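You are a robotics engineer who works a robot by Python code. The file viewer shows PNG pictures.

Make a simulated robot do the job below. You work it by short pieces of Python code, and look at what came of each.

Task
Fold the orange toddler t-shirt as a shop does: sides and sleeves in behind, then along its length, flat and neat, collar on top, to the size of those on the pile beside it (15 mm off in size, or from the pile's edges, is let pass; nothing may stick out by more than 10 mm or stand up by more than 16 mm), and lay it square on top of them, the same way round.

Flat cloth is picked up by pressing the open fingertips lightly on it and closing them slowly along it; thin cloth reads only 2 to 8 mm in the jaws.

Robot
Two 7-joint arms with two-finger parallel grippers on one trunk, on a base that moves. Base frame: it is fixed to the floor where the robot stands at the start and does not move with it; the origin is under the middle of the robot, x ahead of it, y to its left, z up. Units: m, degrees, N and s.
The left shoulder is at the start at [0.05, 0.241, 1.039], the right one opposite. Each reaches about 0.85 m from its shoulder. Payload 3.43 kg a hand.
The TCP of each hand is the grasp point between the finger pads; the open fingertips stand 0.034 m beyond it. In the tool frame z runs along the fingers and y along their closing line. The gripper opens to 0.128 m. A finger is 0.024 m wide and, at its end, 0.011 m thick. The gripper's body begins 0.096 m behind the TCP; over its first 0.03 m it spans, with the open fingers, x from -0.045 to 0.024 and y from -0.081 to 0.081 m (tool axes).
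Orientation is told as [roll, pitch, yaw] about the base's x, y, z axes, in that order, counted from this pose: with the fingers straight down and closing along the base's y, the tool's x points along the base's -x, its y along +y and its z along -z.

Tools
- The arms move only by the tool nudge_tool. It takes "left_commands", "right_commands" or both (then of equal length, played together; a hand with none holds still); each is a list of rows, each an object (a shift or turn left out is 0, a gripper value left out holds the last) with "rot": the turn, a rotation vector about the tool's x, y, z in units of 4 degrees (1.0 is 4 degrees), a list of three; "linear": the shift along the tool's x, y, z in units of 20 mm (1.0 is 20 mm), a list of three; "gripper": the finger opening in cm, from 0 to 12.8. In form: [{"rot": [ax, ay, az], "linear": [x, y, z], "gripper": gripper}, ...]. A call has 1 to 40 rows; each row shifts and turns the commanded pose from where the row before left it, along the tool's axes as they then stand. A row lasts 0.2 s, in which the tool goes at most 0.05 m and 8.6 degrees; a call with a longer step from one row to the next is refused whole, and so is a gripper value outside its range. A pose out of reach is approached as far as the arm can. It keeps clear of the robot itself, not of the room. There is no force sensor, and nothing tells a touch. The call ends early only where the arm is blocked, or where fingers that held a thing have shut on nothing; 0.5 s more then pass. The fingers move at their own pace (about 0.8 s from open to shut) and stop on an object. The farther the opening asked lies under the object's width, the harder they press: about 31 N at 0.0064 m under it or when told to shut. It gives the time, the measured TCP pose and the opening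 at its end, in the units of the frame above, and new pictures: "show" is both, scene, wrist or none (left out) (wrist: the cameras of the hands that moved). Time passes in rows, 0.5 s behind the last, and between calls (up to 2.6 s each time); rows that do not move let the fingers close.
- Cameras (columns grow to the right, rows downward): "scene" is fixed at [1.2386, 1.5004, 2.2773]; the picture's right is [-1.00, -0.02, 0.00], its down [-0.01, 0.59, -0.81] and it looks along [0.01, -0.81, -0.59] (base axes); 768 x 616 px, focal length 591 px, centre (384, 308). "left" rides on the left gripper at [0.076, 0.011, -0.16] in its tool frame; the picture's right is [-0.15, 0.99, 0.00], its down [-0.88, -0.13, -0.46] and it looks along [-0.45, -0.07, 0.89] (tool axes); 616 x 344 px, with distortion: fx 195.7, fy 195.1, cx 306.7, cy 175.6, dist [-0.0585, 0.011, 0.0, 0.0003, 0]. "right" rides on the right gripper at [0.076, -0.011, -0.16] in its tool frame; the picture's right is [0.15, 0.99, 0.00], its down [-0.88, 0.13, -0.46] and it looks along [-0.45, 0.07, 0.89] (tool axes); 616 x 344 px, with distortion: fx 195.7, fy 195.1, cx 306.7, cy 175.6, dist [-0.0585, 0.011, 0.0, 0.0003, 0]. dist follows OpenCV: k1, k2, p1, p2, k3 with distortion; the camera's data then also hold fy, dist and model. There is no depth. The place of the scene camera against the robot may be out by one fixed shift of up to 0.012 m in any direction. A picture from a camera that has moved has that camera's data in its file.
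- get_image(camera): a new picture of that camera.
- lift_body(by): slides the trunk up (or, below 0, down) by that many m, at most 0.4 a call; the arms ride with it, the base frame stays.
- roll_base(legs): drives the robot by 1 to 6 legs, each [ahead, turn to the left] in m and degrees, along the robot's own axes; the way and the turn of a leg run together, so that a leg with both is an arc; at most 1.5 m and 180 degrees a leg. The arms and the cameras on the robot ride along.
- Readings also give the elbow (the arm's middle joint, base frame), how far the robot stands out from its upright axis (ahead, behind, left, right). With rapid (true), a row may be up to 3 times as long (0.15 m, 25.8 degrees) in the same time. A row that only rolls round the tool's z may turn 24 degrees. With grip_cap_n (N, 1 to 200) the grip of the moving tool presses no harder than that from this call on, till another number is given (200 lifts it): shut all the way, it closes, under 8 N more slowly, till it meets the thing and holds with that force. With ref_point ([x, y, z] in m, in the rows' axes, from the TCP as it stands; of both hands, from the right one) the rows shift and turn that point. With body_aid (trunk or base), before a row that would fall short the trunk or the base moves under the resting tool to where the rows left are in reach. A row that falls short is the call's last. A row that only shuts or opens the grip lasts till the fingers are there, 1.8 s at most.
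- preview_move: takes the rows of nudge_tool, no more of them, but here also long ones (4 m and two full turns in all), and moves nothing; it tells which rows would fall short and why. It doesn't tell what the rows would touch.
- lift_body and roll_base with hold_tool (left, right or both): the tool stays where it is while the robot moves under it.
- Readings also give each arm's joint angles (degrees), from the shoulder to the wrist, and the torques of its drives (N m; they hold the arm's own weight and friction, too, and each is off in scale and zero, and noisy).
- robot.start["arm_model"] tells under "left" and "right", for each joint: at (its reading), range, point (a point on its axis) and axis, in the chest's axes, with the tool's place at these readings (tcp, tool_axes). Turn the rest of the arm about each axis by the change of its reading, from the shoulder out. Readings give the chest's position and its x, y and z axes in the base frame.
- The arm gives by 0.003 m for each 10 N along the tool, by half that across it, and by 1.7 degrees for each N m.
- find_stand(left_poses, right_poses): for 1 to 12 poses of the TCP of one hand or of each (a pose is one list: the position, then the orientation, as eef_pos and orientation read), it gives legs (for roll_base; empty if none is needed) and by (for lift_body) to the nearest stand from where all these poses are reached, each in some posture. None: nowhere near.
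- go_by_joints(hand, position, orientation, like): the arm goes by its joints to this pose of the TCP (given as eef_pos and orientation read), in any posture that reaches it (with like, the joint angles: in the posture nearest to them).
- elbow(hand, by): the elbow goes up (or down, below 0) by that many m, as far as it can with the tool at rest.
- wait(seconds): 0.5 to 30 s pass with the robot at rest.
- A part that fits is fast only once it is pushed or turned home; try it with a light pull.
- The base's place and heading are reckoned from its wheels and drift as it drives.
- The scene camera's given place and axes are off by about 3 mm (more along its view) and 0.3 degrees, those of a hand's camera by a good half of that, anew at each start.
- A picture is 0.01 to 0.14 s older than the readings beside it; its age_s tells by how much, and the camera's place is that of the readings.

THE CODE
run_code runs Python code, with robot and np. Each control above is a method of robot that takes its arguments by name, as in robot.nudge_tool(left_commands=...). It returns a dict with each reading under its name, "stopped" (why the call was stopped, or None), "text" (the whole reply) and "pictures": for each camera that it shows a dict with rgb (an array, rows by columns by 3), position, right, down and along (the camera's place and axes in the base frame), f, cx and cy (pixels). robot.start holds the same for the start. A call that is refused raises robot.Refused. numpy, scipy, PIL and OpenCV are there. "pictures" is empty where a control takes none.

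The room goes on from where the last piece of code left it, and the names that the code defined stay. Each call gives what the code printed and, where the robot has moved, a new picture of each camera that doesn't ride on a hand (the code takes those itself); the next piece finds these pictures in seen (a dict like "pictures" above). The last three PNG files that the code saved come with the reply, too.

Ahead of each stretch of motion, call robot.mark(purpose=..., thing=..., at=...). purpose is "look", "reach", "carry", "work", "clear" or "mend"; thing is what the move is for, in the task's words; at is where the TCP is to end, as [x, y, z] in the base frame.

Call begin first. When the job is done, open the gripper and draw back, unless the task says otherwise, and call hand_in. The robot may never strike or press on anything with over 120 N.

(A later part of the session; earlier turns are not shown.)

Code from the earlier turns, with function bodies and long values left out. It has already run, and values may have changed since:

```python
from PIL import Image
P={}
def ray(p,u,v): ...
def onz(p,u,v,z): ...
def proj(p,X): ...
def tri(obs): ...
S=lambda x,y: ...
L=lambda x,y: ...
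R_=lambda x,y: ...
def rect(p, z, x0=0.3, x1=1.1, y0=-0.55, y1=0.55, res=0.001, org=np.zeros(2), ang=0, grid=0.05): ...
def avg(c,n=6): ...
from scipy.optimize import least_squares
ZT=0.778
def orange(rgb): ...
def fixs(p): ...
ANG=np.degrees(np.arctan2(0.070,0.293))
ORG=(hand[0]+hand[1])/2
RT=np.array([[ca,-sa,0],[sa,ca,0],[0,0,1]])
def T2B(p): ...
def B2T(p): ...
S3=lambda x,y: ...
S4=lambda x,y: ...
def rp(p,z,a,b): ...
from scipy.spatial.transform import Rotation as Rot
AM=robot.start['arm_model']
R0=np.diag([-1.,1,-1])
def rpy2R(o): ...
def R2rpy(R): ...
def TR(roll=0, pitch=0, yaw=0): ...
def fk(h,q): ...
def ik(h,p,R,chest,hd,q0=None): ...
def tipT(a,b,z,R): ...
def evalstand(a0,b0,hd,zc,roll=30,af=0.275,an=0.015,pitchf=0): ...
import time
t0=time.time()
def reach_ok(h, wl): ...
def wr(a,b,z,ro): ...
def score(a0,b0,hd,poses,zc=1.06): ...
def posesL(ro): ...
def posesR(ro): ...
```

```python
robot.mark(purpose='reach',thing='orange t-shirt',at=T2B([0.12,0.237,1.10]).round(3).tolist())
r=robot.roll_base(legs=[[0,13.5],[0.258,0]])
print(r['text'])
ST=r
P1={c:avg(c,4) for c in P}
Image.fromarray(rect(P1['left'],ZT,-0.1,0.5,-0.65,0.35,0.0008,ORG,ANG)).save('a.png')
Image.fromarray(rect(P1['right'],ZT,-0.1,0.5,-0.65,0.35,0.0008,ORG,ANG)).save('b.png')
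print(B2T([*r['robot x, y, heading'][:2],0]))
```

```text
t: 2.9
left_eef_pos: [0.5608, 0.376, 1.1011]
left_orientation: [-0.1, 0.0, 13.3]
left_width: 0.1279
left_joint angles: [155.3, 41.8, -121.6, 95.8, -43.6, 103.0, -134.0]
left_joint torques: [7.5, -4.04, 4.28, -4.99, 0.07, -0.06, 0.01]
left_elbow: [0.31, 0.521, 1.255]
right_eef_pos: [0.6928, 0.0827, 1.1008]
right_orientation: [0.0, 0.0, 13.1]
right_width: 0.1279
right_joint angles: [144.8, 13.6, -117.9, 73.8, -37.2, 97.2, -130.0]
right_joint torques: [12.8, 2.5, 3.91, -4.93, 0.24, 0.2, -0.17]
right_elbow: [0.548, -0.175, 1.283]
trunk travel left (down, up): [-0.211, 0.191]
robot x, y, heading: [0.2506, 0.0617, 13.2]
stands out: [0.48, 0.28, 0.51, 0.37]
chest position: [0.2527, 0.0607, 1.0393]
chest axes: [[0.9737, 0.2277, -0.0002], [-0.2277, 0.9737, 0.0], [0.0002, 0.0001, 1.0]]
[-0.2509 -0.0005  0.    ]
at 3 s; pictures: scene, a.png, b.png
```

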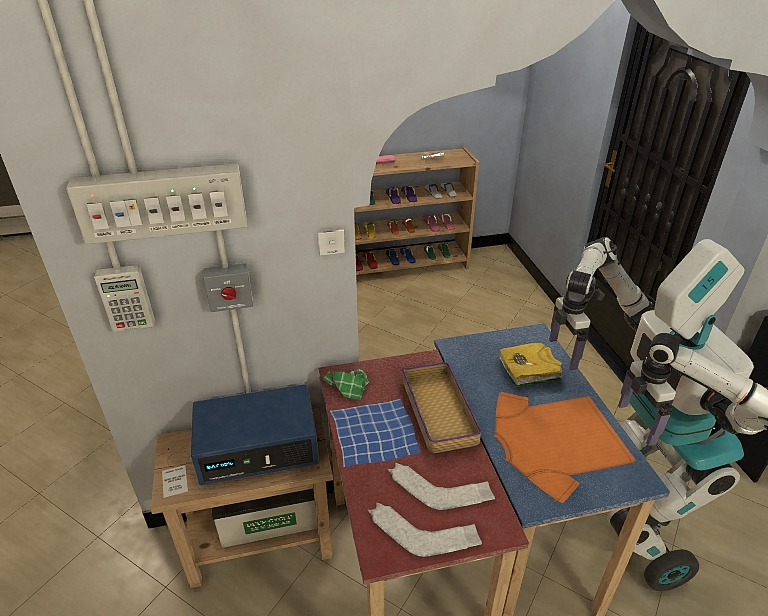

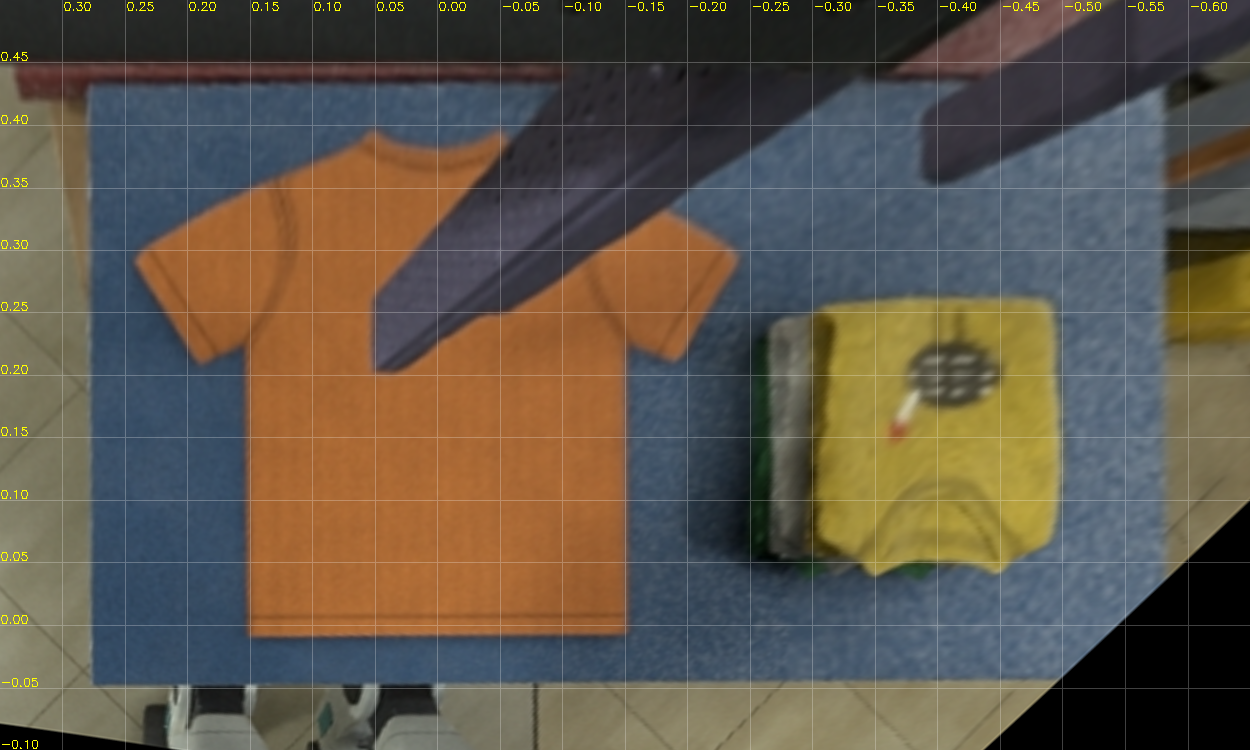

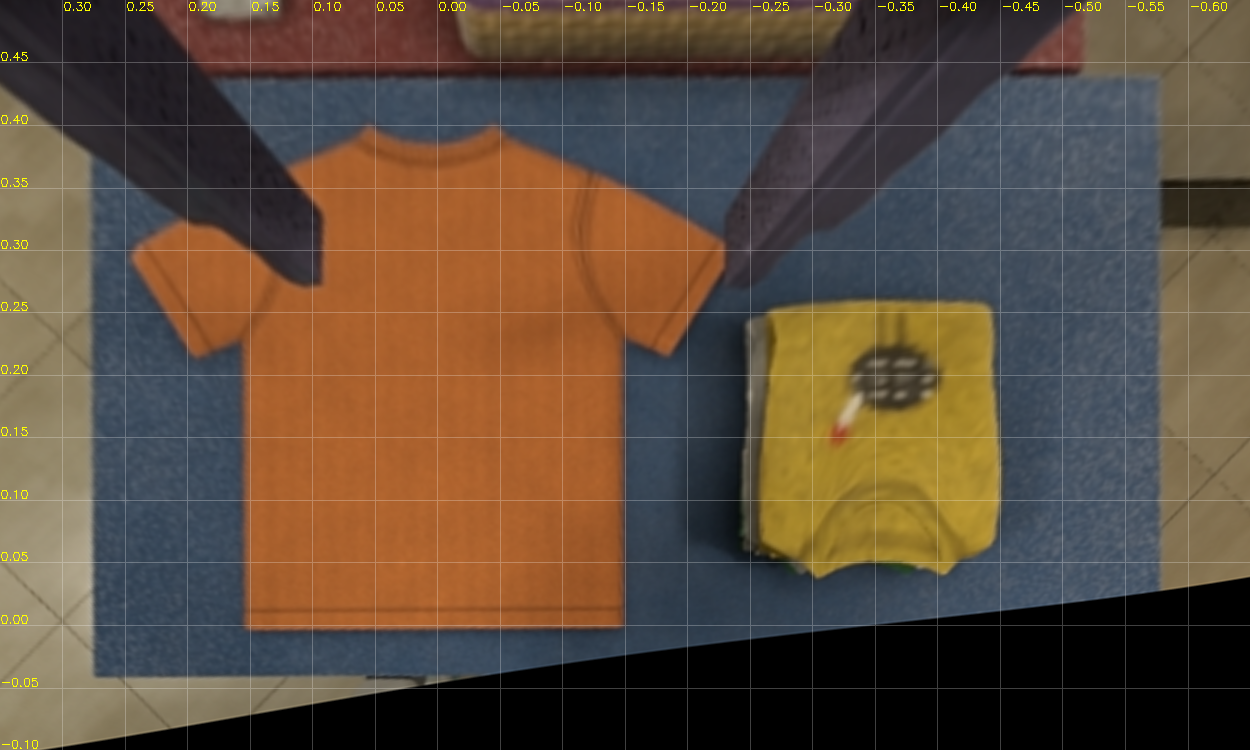

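```python
for nm,l,r in [('tipL',(0.040,-0.350),(0.038,-0.304)),('tipR',(0.042,-0.450),(0.041,-0.406)),('flame',(0.155,-0.368),(0.152,-0.322)),('print',(0.201,-0.413),(0.198,-0.367)),('hemL',(-0.0085,0.152),(-0.003,0.154)),('hemR',(-0.007,-0.151),(-0.002,-0.149)),('slv',(0.291,0.242),(0.295,0.245)),('col',(0.396,0.052),(0.399,0.055))]:
    X,e=tri([rp(P1['left'],ZT,*l),rp(P1['right'],ZT,*r)]);print(nm,B2T(X),e)
im=np.hstack([rect(P1[c],0.83,0.02,0.28,-0.45,-0.2,0.0004,ORG,ANG,0.02) for c in('left','right')])
Image.fromarray(im).save('a.png')
Image.fromarray(P1['left']['rgb']).resize((1232,688),Image.LANCZOS).save('b.png')
Image.fromarray(P1['right']['rgb']).resize((1232,688),Image.LANCZOS).save('c.png')
```

```text
tipL [ 0.0435 -0.2803  0.8337] [0.0027, 0.0027]
tipR [ 0.0455 -0.3727  0.8307] [0.003, 0.003]
flame [ 0.1446 -0.2953  0.8351] [0.0023, 0.0023]
print [ 0.185  -0.3346  0.8355] [0.0023, 0.0023]
hemL [-0.0055  0.1529  0.7797] [0.0028, 0.0028]
hemR [-0.0044 -0.1494  0.7788] [0.0025, 0.0025]
slv [0.2919 0.2423 0.7805] [0.002, 0.002]
col [0.3951 0.0534 0.7817] [0.0015, 0.0015]
at 3 s; pictures: a.png, b.png, c.png
```

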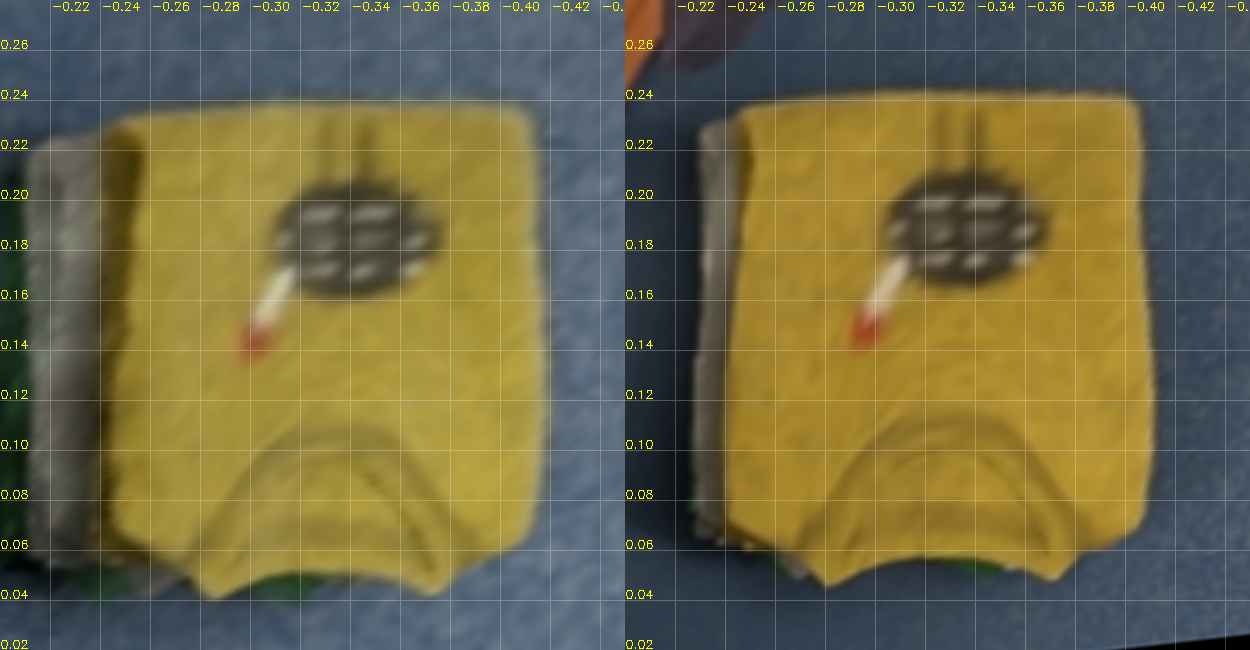

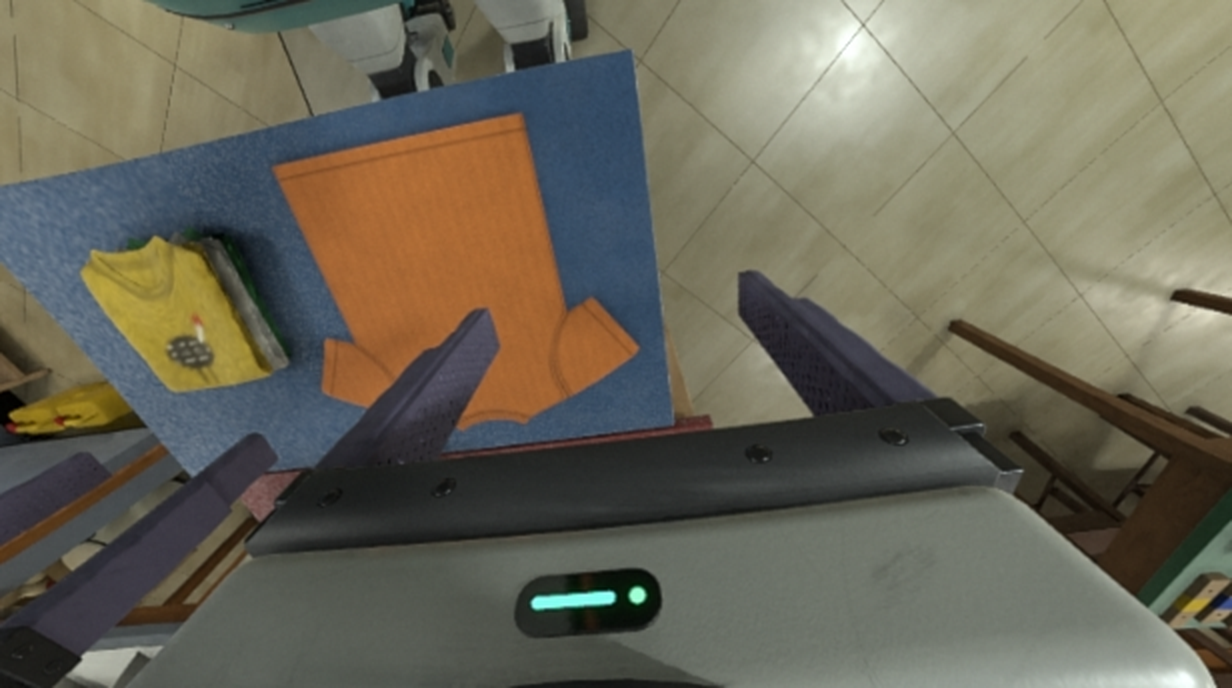

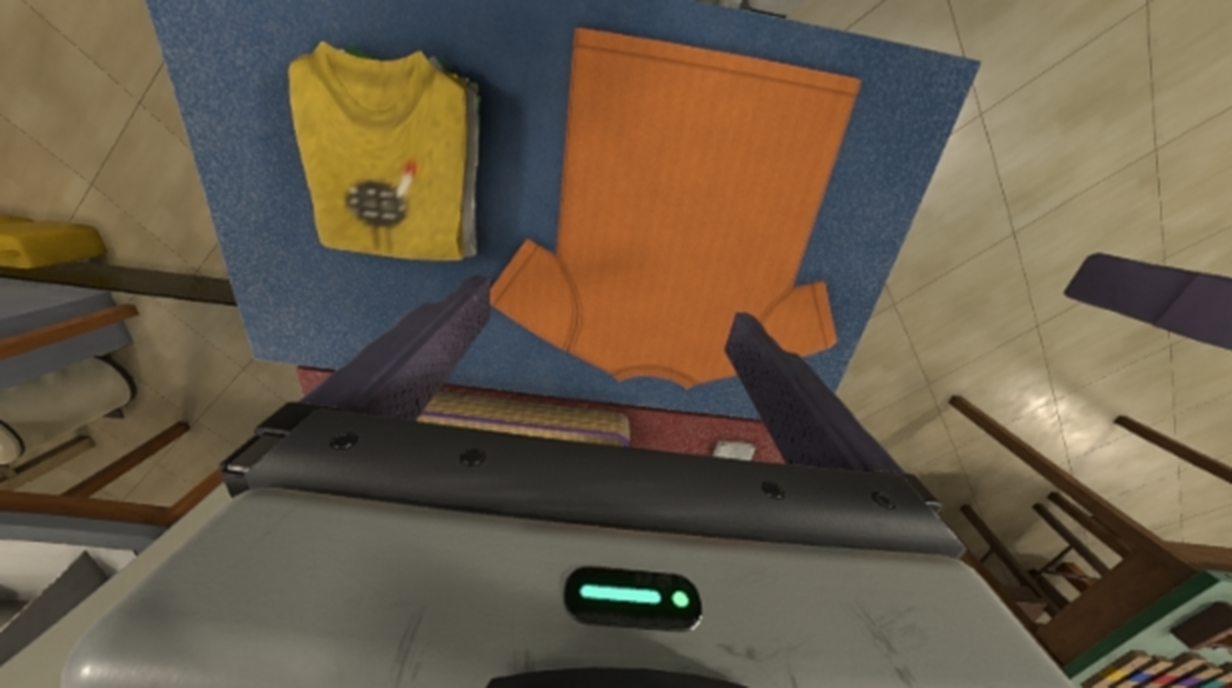

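```python
from scipy.spatial.transform import Slerp
from scipy.interpolate import CubicSpline, PchipInterpolator
TIP=0.034
CMD={}
def sync(r,hands=('left','right')):
    for h in hands: CMD[h]=(np.array(r[h+'_eef_pos'],float),rpy2R(r[h+'_orientation']))
sync(ST)
def pose(a,b,z,roll=0,pitch=0,yaw=0,R=None):
    R=TR(roll,pitch,yaw) if R is None else R
    return (T2B([a,b,z])-R[:,2]*TIP,R)
def mkrows(h,poses,grips=None,start=None):
    p,R=CMD[h] if start is None else start;rows=[]
    for i,(p2,R2) in enumerate(poses):
        row={'linear':(R.T@(p2-p)/0.02).round(5).tolist(),'rot':(np.degrees(Rot.from_matrix(R.T@R2).as_rotvec())/4).round(5).tolist()}
        if grips is not None and grips[i] is not None: row['gripper']=round(float(grips[i]),2)
        rows.append(row);p,R=p2,R2
    return rows
def ease(n,k=0.5):
    t=np.arange(1,n+1)/n
    return (1-k)*t+k*(1-np.cos(np.pi*t))/2
def spline(h,wps,n,k=0.6,start=None):
    W=[CMD[h] if start is None else start]+list(wps)
    Ps=np.array([w[0]+w[1][:,2]*TIP for w in W]);Rs=Rot.from_matrix([w[1] for w in W])
    d=np.linalg.norm(np.diff(Ps,axis=0),axis=1)+0.25*(Rs[:-1].inv()*Rs[1:]).magnitude()+1e-6
    s=np.r_[0,np.cumsum(d)]/d.sum();s[-1]=1
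    u=np.clip(ease(n,k),0,1)
    PT=np.array([B2T(p) for p in Ps])
    pp=PchipInterpolator(s,PT)(u);rr=Slerp(s,Rs)(u).as_matrix()
    return [(T2B(p)-R[:,2]*TIP,R) for p,R in zip(pp,rr)]
def state(r):
    for h in('left','right'):
        p=np.array(r[h+'_eef_pos']);R=rpy2R(r[h+'_orientation'])
        print(h,'tip',B2T(p+R[:,2]*TIP),'err',(RT.T@(p-CMD[h][0])*1000).round(1),'rerr',np.degrees(Rot.from_matrix(R@CMD[h][1].T).as_rotvec()).round(1),'w',r[h+'_width'],'q',r[h+'_joint angles'],'tq',r[h+'_joint torques'])
    print('t',r['t'],'stopped',r['stopped'],'chest',B2T(r['chest position']))
def go(L=None,R=None,gl=None,gr=None,preview=False,quiet=False,**kw):
    global ST
    a={}
    if L is not None:a['left_commands']=mkrows('left',L,gl)
    if R is not None:a['right_commands']=mkrows('right',R,gr)
    if preview:
        r=robot.preview_move(**a);print(r['text']);return r
    r=robot.nudge_tool(**a,**kw);ST=r
    if L is not None:CMD['left']=L[-1]
    if R is not None:CMD['right']=R[-1]
    if not quiet: state(r)
    if r['stopped']: print(r['text'])
    return r
ZS=0.780
Lp=spline('left',[pose(0.26,0.208,ZS+0.12),pose(0.277,0.208,ZS+0.03)],12)
Rp=spline('right',[pose(0.04,0.10,ZS+0.12),pose(0.012,0.131,ZS+0.03)],12)
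go(Lp,Rp,preview=True)
# and on through the fold
L2=Lp[3::4]+[pose(0.277,0.195,ZS),pose(0.277,0.09,ZS+.09,8),pose(0.277,0.0,ZS+.03,15),pose(0.277,-0.015,ZS+.01,20),pose(0.277,-0.05,ZS+.04,20)]
R2=Rp[3::4]+[pose(0.012,0.118,ZS),pose(0.012,0.09,ZS+.03,15),pose(0.012,0.07,ZS+.02,25),pose(0.012,0.06,ZS+.01,35),pose(0.012,0.02,ZS+.04,35)]
go(L2,R2,preview=True);
```

```text
every row is in reach
left hand would fall short: row 7, 8 (row 7: the arm would meet the robot's body; short by 0.006 m and 1.0 degrees; no clear posture reaches the last pose from here; it does with the base 0.1 m ahead and 0.0 to the left and the trunk moved by 0.15; it does with the tool turned by [-29.0, -7.0, 0.0] degrees about the base axes; with body_aid the robot looks for a place from which the rows are in reach)
at 3 s; pictures: scene
```

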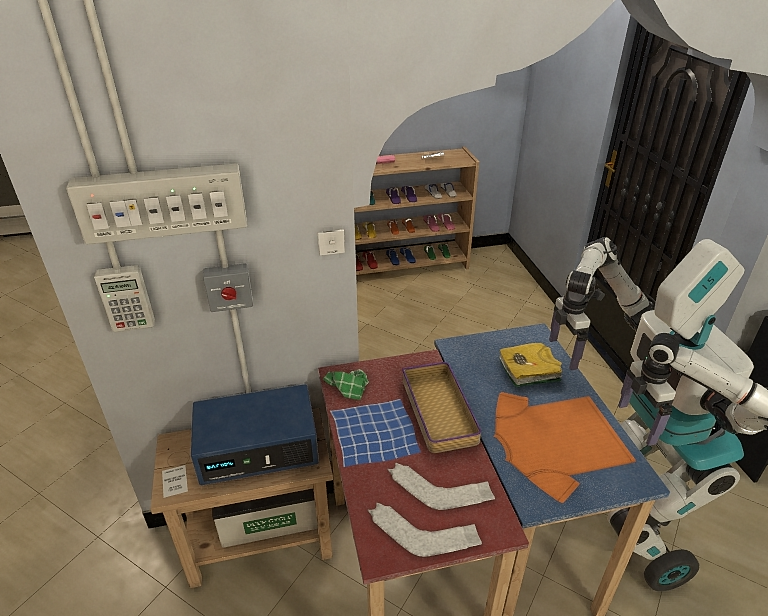

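```python
def tryfold(rl,rr,af=0.277,pf=0,bend=-0.02):
    L2=Lp[3::4]+[pose(af,0.195,ZS,0,pf),pose(af,0.09,ZS+.09,rl*.4,pf),pose(af,0.0,ZS+.03,rl*.8,pf),pose(af,bend,ZS+.01,rl,pf),pose(af,bend-0.025,ZS+.04,rl*.7,pf)]
    R2=Rp[3::4]+[pose(0.012,0.118,ZS),pose(0.012,0.09,ZS+.03,rr*.4),pose(0.012,0.07,ZS+.02,rr*.8),pose(0.012,0.06,ZS+.01,rr),pose(0.012,0.02,ZS+.04,rr)]
    print(rl,rr,af,pf,end=': ');go(L2,R2,preview=True)
tryfold(0,0);tryfold(10,35);tryfold(15,35);tryfold(20,35);tryfold(20,15);tryfold(20,35,pf=-10);tryfold(20,35,af=0.26)
```

```text
0 0 0.277 0: every row is in reach
10 35 0.277 0: every row is in reach
15 35 0.277 0: every row is in reach
20 35 0.277 0: left hand would fall short: row 7 (row 7: the arm would meet the robot's body; short by 0.013 m and 2.0 degrees; the last pose is in reach with the trunk moved by 0.05 m; with body_aid the robot looks for a place from which the rows are in reach)
20 15 0.277 0: left hand would fall short: row 7 (row 7: the arm would meet the robot's body; short by 0.013 m and 2.0 degrees; the last pose is in reach with the trunk moved by 0.05 m; with body_aid the robot looks for a place from which the rows are in reach)
20 35 0.277 -10: every row is in reach
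20 35 0.26 0: every row is in reach
at 3 s; pictures: scene
```

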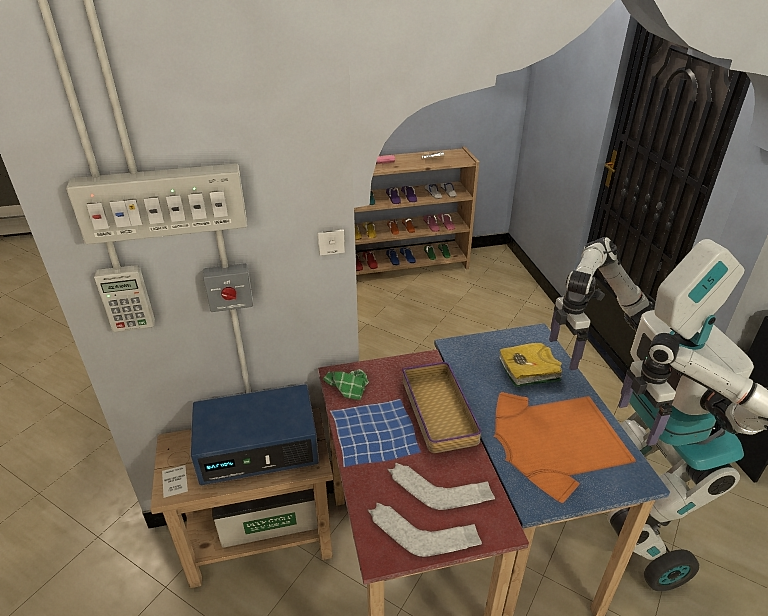

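```python
def TRl(yaw,lean=0):
    # yaw about z, then lean about the yawed a axis (positive: fingers point to +b)
    return RT@Rot.from_euler('xz',[lean,yaw],degrees=True).as_matrix()@R0
def pz(a,b,z,yaw=0,lean=0): return pose(a,b,z,R=TRl(yaw,lean))
Lp=spline('left',[pz(0.255,0.205,ZS+0.12,25),pz(0.2716,0.2017,ZS+0.02,33)],12)
Rp=spline('right',[pz(0.04,0.10,ZS+0.12),pz(0.012,0.130,ZS+0.02)],12)
L2=Lp[3::4]+[pz(0.28,0.19,ZS,33),pz(0.28,0.09,ZS+.08,0,10),pz(0.28,0.02,ZS+.04,-22,20),pz(0.28,-0.01,ZS+.012,-33,28),pz(0.26,-0.045,ZS+.04,-33,28)]
R2=Rp[3::4]+[pz(0.012,0.116,ZS),pz(0.012,0.09,ZS+.03,0,15),pz(0.012,0.07,ZS+.02,0,30),pz(0.012,0.06,ZS+.012,0,40),pz(0.012,0.02,ZS+.04,0,40)]
r=go(L2,R2,preview=True)
if 'every row' in r['text']:
    robot.mark(purpose='reach',thing='orange t-shirt, left sleeve and left hem corner',at=Lp[-1][0].round(3).tolist())
    g=list(np.linspace(12,3.2,9))+[3.2]*3
    go(Lp,Rp,g,g)
    P2={c:avg(c,4) for c in('left','right')}
    Image.fromarray(P2['left']['rgb']).resize((1232,688),Image.LANCZOS).save('a.png')
    Image.fromarray(P2['right']['rgb']).resize((1232,688),Image.LANCZOS).save('b.png')
    Image.fromarray(np.hstack([rect(P2[c],ZS,-0.06,0.42,-0.05,0.3,0.0005,ORG,ANG,0.02) for c in P2])).save('c.png')
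```

```text
left hand would fall short: row 8 (row 8: the arm would meet the robot's body; short by 0.023 m and 0.0 degrees; the last pose is in reach with the trunk moved by 0.05 m; with body_aid the robot looks for a place from which the rows are in reach)
at 3 s; pictures: scene
```

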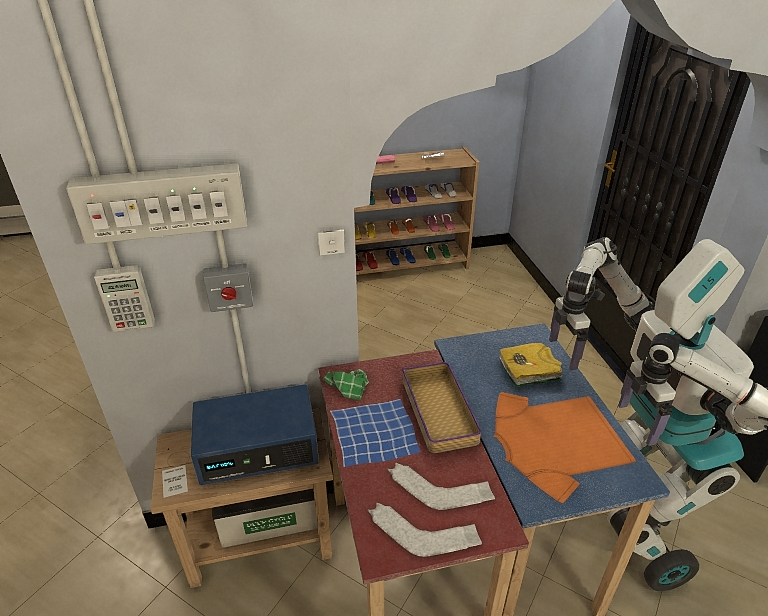

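```python
robot.mark(purpose='reach',thing='orange t-shirt, left sleeve and left hem corner',at=Lp[-1][0].round(3).tolist())
g=list(np.linspace(12,3.2,9))+[3.2]*3
go(Lp,Rp,g,g)
def look(z=ZS,box=(-0.06,0.42,-0.05,0.3),res=0.0005,n=4):
    Q={c:avg(c,n) for c in('left','right')}
    Image.fromarray(Q['left']['rgb']).resize((1232,688),Image.LANCZOS).save('a.png')
    Image.fromarray(Q['right']['rgb']).resize((1232,688),Image.LANCZOS).save('b.png')
    Image.fromarray(np.hstack([rect(Q[c],z,*box,res,ORG,ANG,0.02) for c in Q])).save('c.png')
    return Q
P2=look()
```

```text
left tip [0.2715 0.2019 0.7997] err [-0.1  0.1 -0.3] rerr [ 0.1  0.  -0.3] w 0.032 q [116.7, 32.1, -125.4, 86.6, -65.4, 72.6, -103.4] tq [12.95, -1.19, 5.33, -3.42, 0.04, -0.12, -0.05]
right tip [0.0117 0.1294 0.7998] err [-0.4 -0.5 -0.2] rerr [-0.2 -0.3 -0.1] w 0.0317 q [105.8, -13.0, -95.0, 98.0, -75.9, 79.9, -71.1] tq [11.55, 3.36, 6.55, -1.52, 0.28, 0.06, -0.15]
t 6.7 stopped None chest [-0.2488 -0.002   1.0399]
at 7 s; pictures: scene, a.png, b.png, c.png
```

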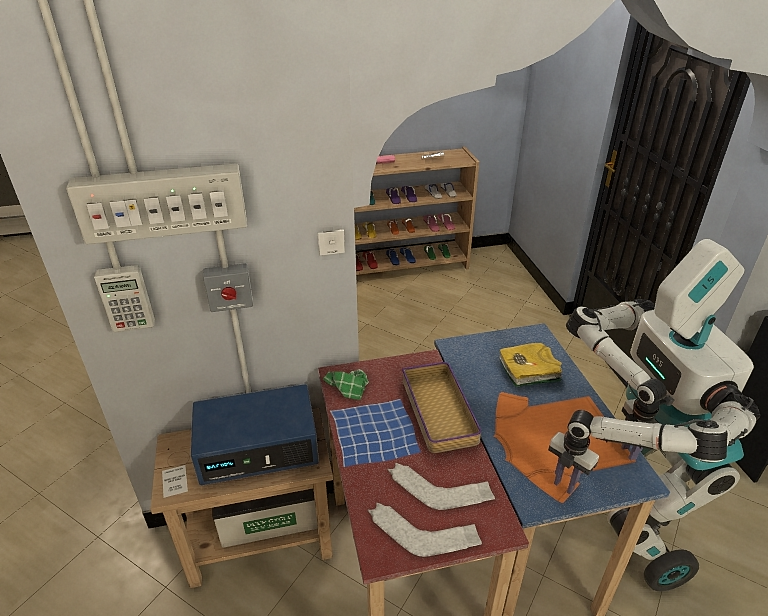

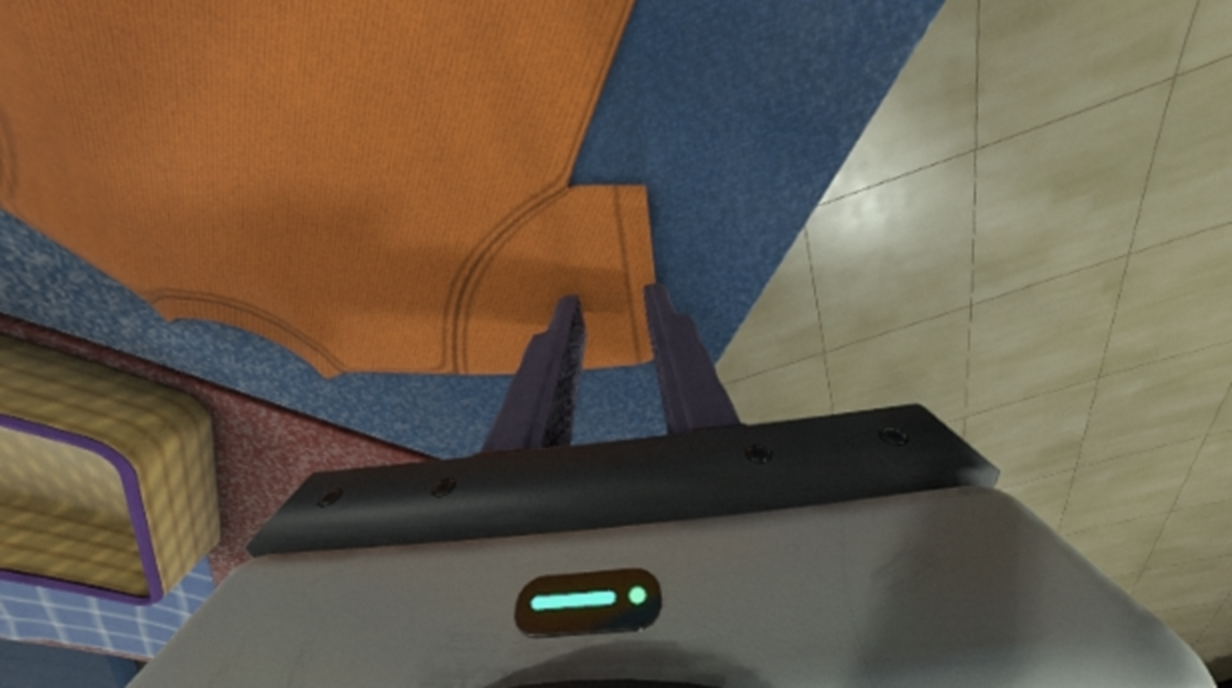

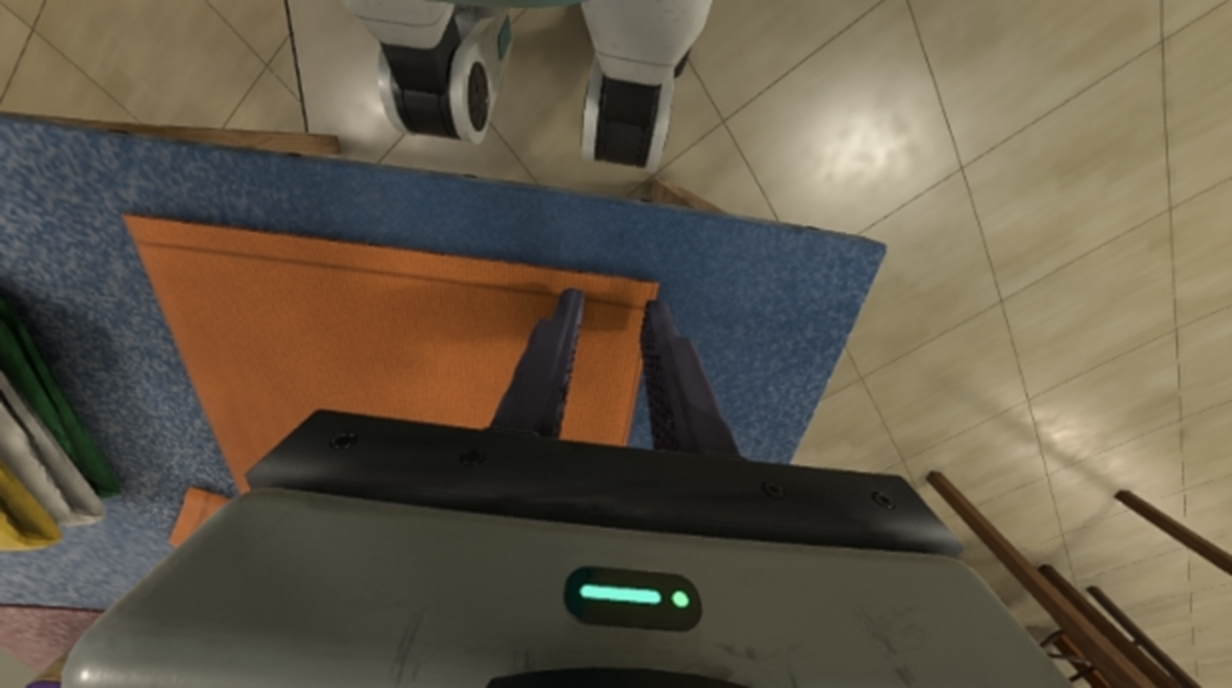

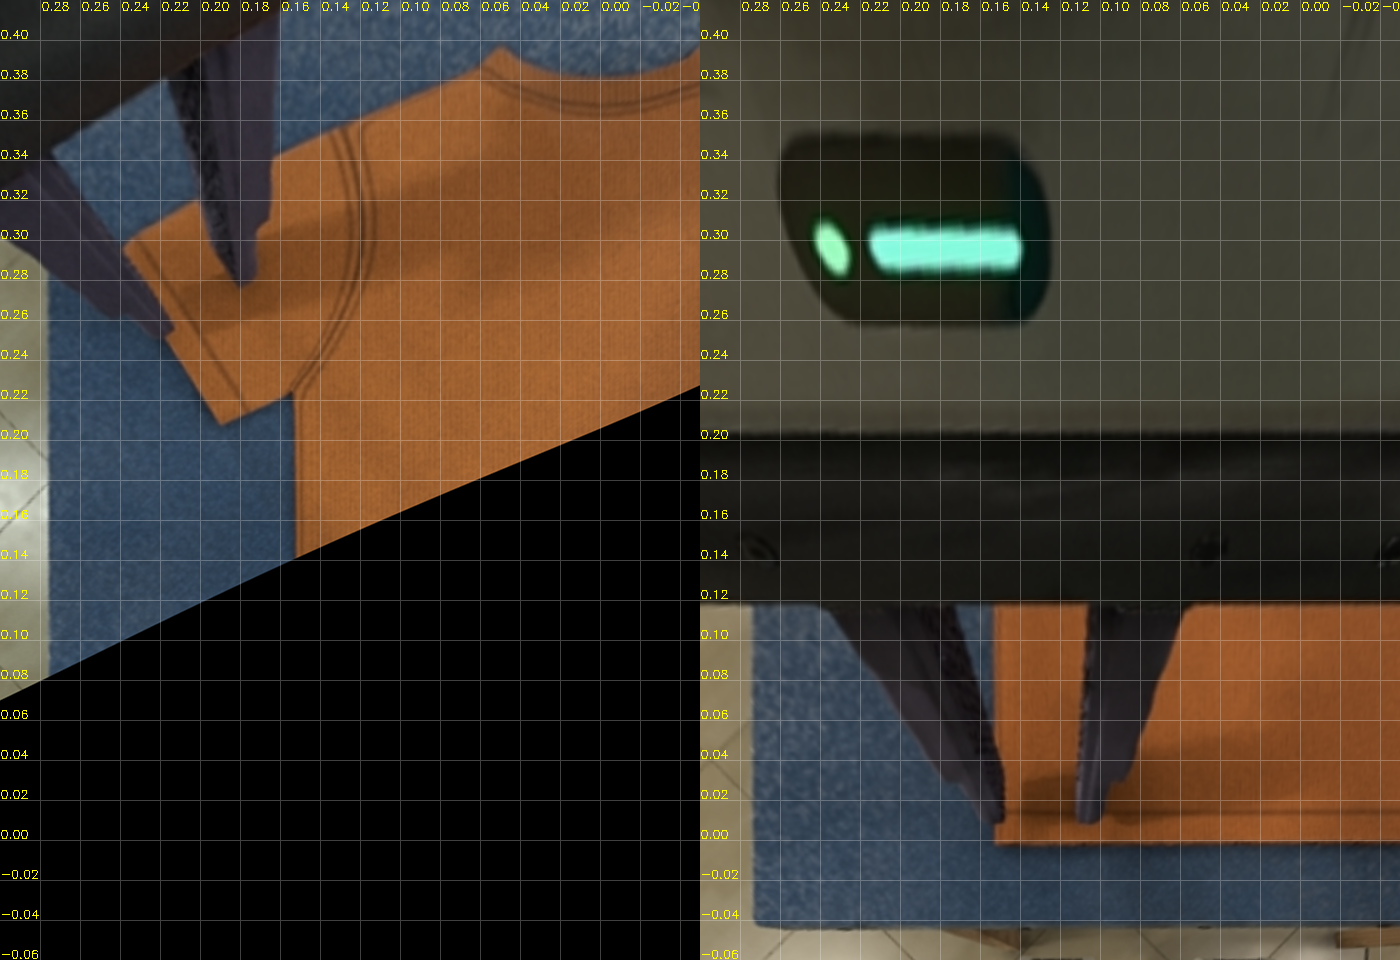

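```python
def corner(p,a,b,z=ZS,win=0.012):
    # subpixel corner of the orange area in a rectified patch
    res=0.0003
    im=rect(p,z,a-win,a+win,b-win,b+win,res,ORG,ANG,0).astype(np.float32)
    return im
def edge_b(p,a0,a1,b,z=ZS,win=0.012):
    res=0.0002
    im=rect(p,z,a0,a1,b-win,b+win,res,ORG,ANG,0).astype(float)
    pr=im.sum(2).mean(0)*0+ (im[...,0]).mean(0)
    mid=(pr[:10].mean()+pr[-10:].mean())/2
    i=np.where(np.diff(np.sign(pr-mid))!=0)[0]
    i=i[np.argmin(abs(i-len(pr)/2))]
    return b+win-(i+(mid-pr[i])/(pr[i+1]-pr[i]))*res
def edge_a(p,b0,b1,a,z=ZS,win=0.012):
    res=0.0002
    im=rect(p,z,a-win,a+win,b0,b1,res,ORG,ANG,0).astype(float)
    pr=(im[...,0]).mean(1)
    mid=(pr[:10].mean()+pr[-10:].mean())/2
    i=np.where(np.diff(np.sign(pr-mid))!=0)[0]
    i=i[np.argmin(abs(i-len(pr)/2))]
    return a+win-(i+(mid-pr[i])/(pr[i+1]-pr[i]))*res
for z in (0.776,0.778,0.780,0.782):
    o=[]
    for Q in (P1['right'],P2['right'],P1['left']):
        l=edge_b(Q,0.0,0.006,0.152,z,0.004 if Q is P2['right'] else 0.01);r_=edge_b(Q,0.0,0.03,-0.15,z);o+=[l,r_,l-r_,edge_a(Q,-0.05,0.05,-0.003,z)]
    print(z,np.round(o,4))
    o=[]
    for Q in (P1['left'],P2['left']):
        o+=[edge_b(Q,0.16,0.2,0.152,z),edge_a(Q,-0.008,0.012,0.383,z,0.008)]
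    print('    left cam',np.round(o,4))
```

```text
0.776 [ 0.1554 -0.1482  0.3037 -0.0031  0.1534 -0.1522  0.3056  0.0005  0.1512
 -0.1529  0.3041 -0.0085]
    left cam [0.1527 0.3833 0.152  0.385 ]
0.778 [ 0.1544 -0.148   0.3024 -0.0026  0.1532 -0.1496  0.3028 -0.0001  0.1516
 -0.1512  0.3028 -0.0083]
    left cam [0.1531 0.3821 0.1522 0.3832]
0.78 [ 0.1533 -0.1478  0.3011 -0.0022  0.1529 -0.147   0.2999 -0.0007  0.1519
 -0.1496  0.3016 -0.008 ]
    left cam [0.1534 0.3809 0.1523 0.3815]
0.782 [ 0.1522 -0.1475  0.2997 -0.0017  0.1526 -0.1445  0.2971 -0.0013  0.1523
 -0.148   0.3003 -0.0078]
    left cam [0.1538 0.3798 0.1525 0.3798]
at 7 s; pictures: none, as the robot has not moved
```

```python
Lp=spline('left',[pz(0.2716,0.2005,0.778,33)],4)
Rp=spline('right',[pz(0.013,0.130,0.778)],4)
robot.mark(purpose='reach',thing='orange t-shirt, left sleeve and left hem corner',at=Lp[-1][0].round(3).tolist())
go(Lp,Rp)
def zoom(name='a.png',box=(230,100,390,200),k=6,n=3,hands=('left','right')):
    Q={c:avg(c,n) for c in hands}
    ims=[np.array(Image.fromarray(Q[c]['rgb']).crop(box).resize(((box[2]-box[0])*k,(box[3]-box[1])*k),Image.LANCZOS)) for c in Q]
    Image.fromarray(np.vstack(ims)).save(name);return Q
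Q=zoom()
```

```text
left tip [0.2719 0.201  0.7823] err [0.1 0.4 4.3] rerr [ 0.2 -0.2  0.1] w 0.032 q [114.8, 31.9, -125.8, 86.8, -66.9, 70.6, -102.3] tq [8.63, -2.7, 3.73, -2.81, 0.21, -0.62, 0.08]
right tip [0.0132 0.1297 0.7822] err [ 0.  -0.2  4.2] rerr [-0.1 -0.3 -0.1] w 0.0317 q [104.1, -13.4, -97.2, 98.0, -77.8, 78.3, -71.0] tq [8.65, 1.48, 3.1, -1.17, 0.15, -0.36, -0.19]
t 7.7 stopped None chest [-0.2495 -0.0024  1.0402]
at 8 s; pictures: scene, a.png
```

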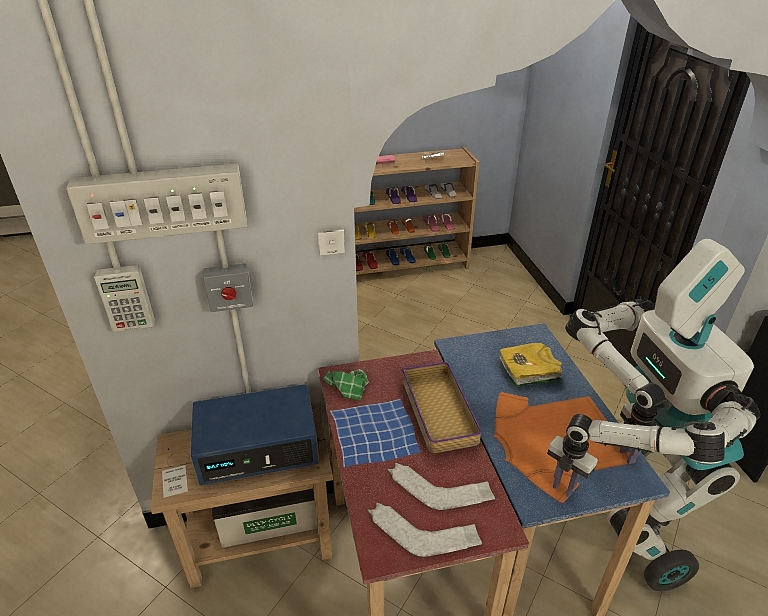

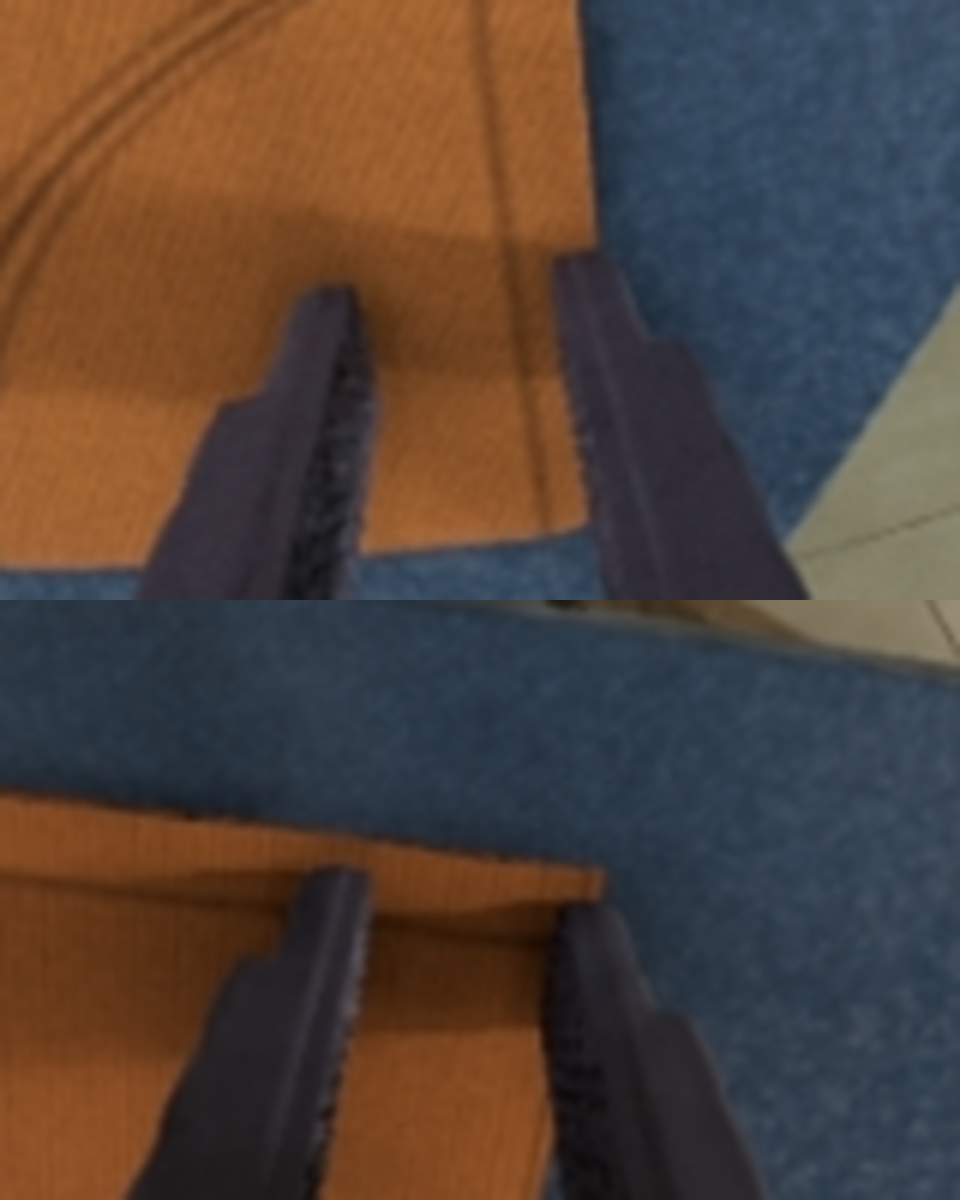

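```python
def pinch(h,a,b,z,yaw,w0,side,ws):
    # side=+1: the finger on the tool's -y side stays where it is
    R=TRl(yaw);y=RT.T@R[:,1]
    return [pz(a-side*y[0]*(w0-max(w,0.4))/200,b-side*y[1]*(w0-max(w,0.4))/200,z,yaw) for w in ws]
ws=[3.2,2.8,2.4,2.0,1.6,1.2,0.6,0,0,0]
Lp=pinch('left',0.2716,0.2005,0.7802,33,3.2,1,ws)
Rp=pinch('right',0.013,0.130,0.7802,0,3.2,1,ws)
robot.mark(purpose='work',thing='orange t-shirt: pinch left sleeve and hem corner',at=Lp[-1][0].round(3).tolist())
go(Lp,Rp,ws,ws)
Q=zoom()
```

```text
left tip [0.2794 0.1887 0.7826] err [0.1 0.  2.4] rerr [-0.1 -0.2 -0.2] w 0.0036 q [113.7, 29.7, -124.7, 84.3, -66.2, 71.1, -102.7] tq [11.26, -2.0, 4.66, -3.14, 0.13, -0.35, -0.03]
right tip [0.0133 0.117  0.7825] err [0.3 0.9 2.3] rerr [ 0.1  0.1 -0.2] w 0.0039 q [104.2, -10.8, -97.2, 101.0, -77.9, 77.9, -70.4] tq [10.47, 2.37, 4.59, -1.04, 0.37, 0.3, -0.18]
t 10.7 stopped None chest [-0.2491 -0.0021  1.0398]
at 11 s; pictures: scene, a.png
```

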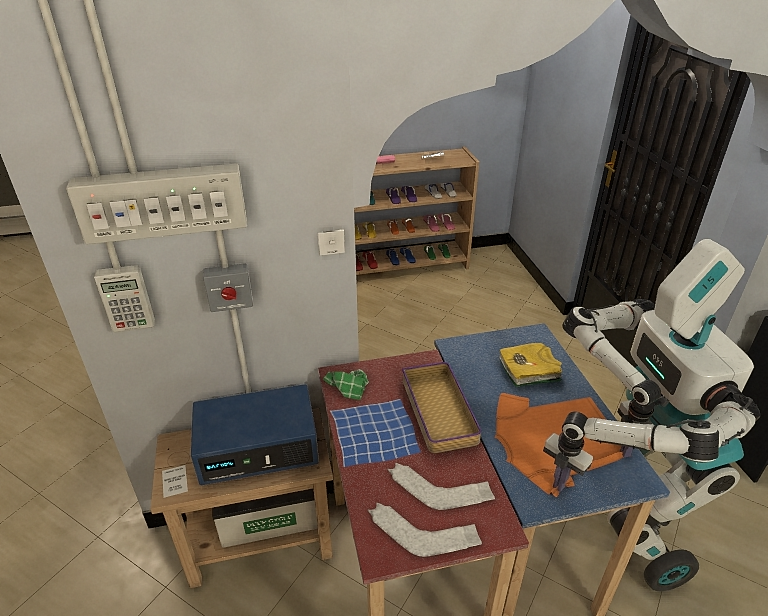

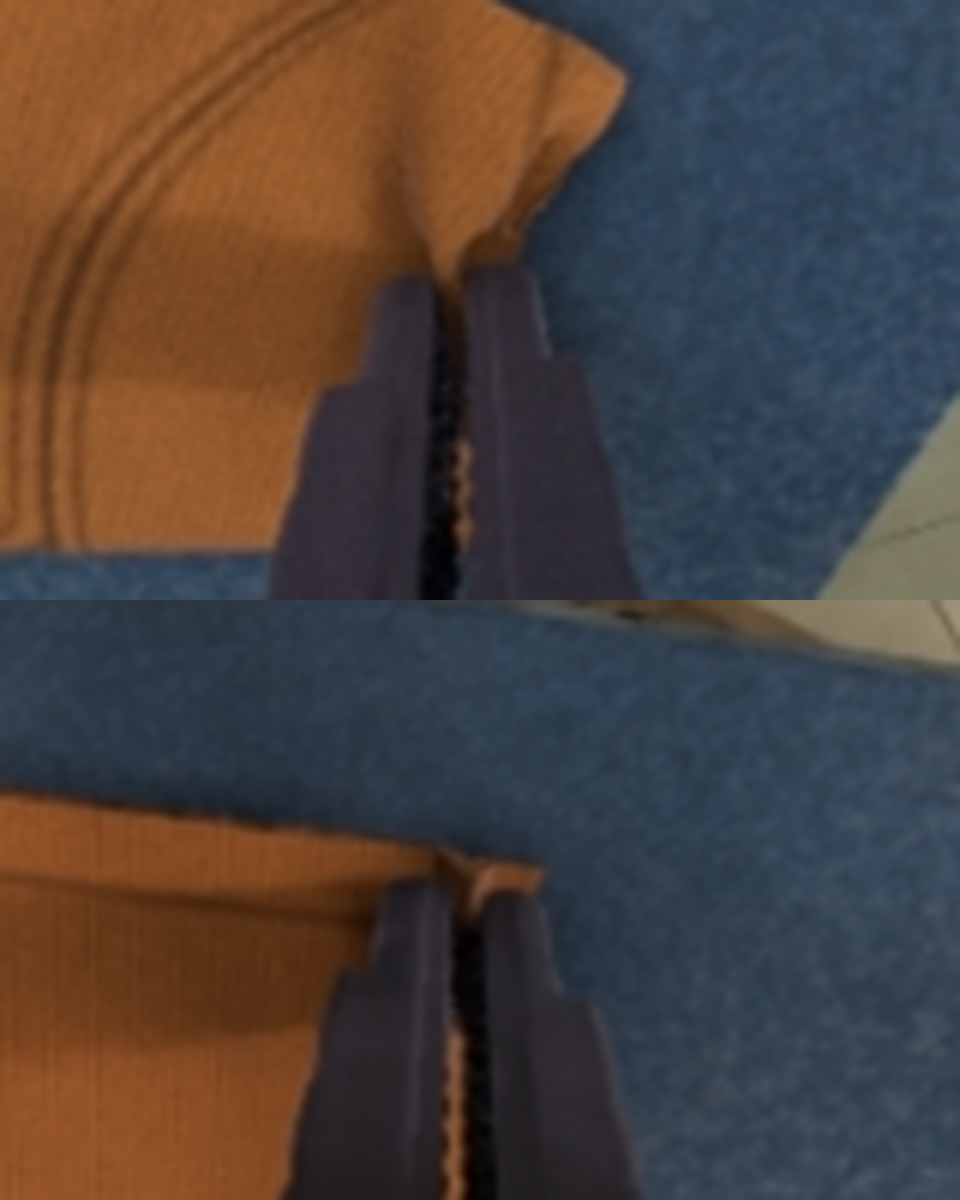

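```python
BC=0.002
def arc(a,b0,b1,zend,hk,yaw0,yaw1,lean1,us):
    out=[]
    for u in us:
        ph=np.pi*u;r=(b0-b1)/2
        out.append(pz(a,(b0+b1)/2+r*np.cos(ph),0.7815+abs(r)*hk*np.sin(ph)+(zend-0.7815)*u,yaw0+(yaw1-yaw0)*(1-np.cos(ph))/2,lean1*u))
    return out
us=ease(16,0.5)*0.95
Lp=arc(0.2794,0.1887,-0.003,0.794,0.8,33,-30,25,us)
Rp=arc(0.013,0.1165,0.066,0.795,0.9,0,0,40,us)
r=go(Lp,Rp,preview=True)
if 'every row' in r['text']:
    robot.mark(purpose='work',thing='orange t-shirt: fold the left side and sleeve in',at=Lp[-1][0].round(3).tolist())
    go(Lp,Rp)
    Q=look(box=(-0.06,0.42,-0.12,0.2))
```

```text
every row is in reach
left tip [ 0.2798 -0.0021  0.8054] err [ 0.4 -0.2  0. ] rerr [-0.   0.  -0.1] w 0.0036 q [110.8, -12.0, -119.7, 63.3, -74.2, 85.9, -141.6] tq [12.65, 2.8, 4.05, -4.15, -0.33, 0.15, -0.07]
right tip [0.0133 0.0658 0.7977] err [ 0.4 -0.5 -0.1] rerr [-0.2  0.1 -0. ] w 0.0036 q [92.0, 32.1, -98.4, 137.4, -106.6, 47.5, -69.5] tq [10.35, -0.12, 5.36, -0.26, -0.01, -0.51, -0.09]
t 14.4 stopped None chest [-0.2487 -0.002   1.0386]
at 21 s; pictures: scene, a.png, b.png, c.png
```

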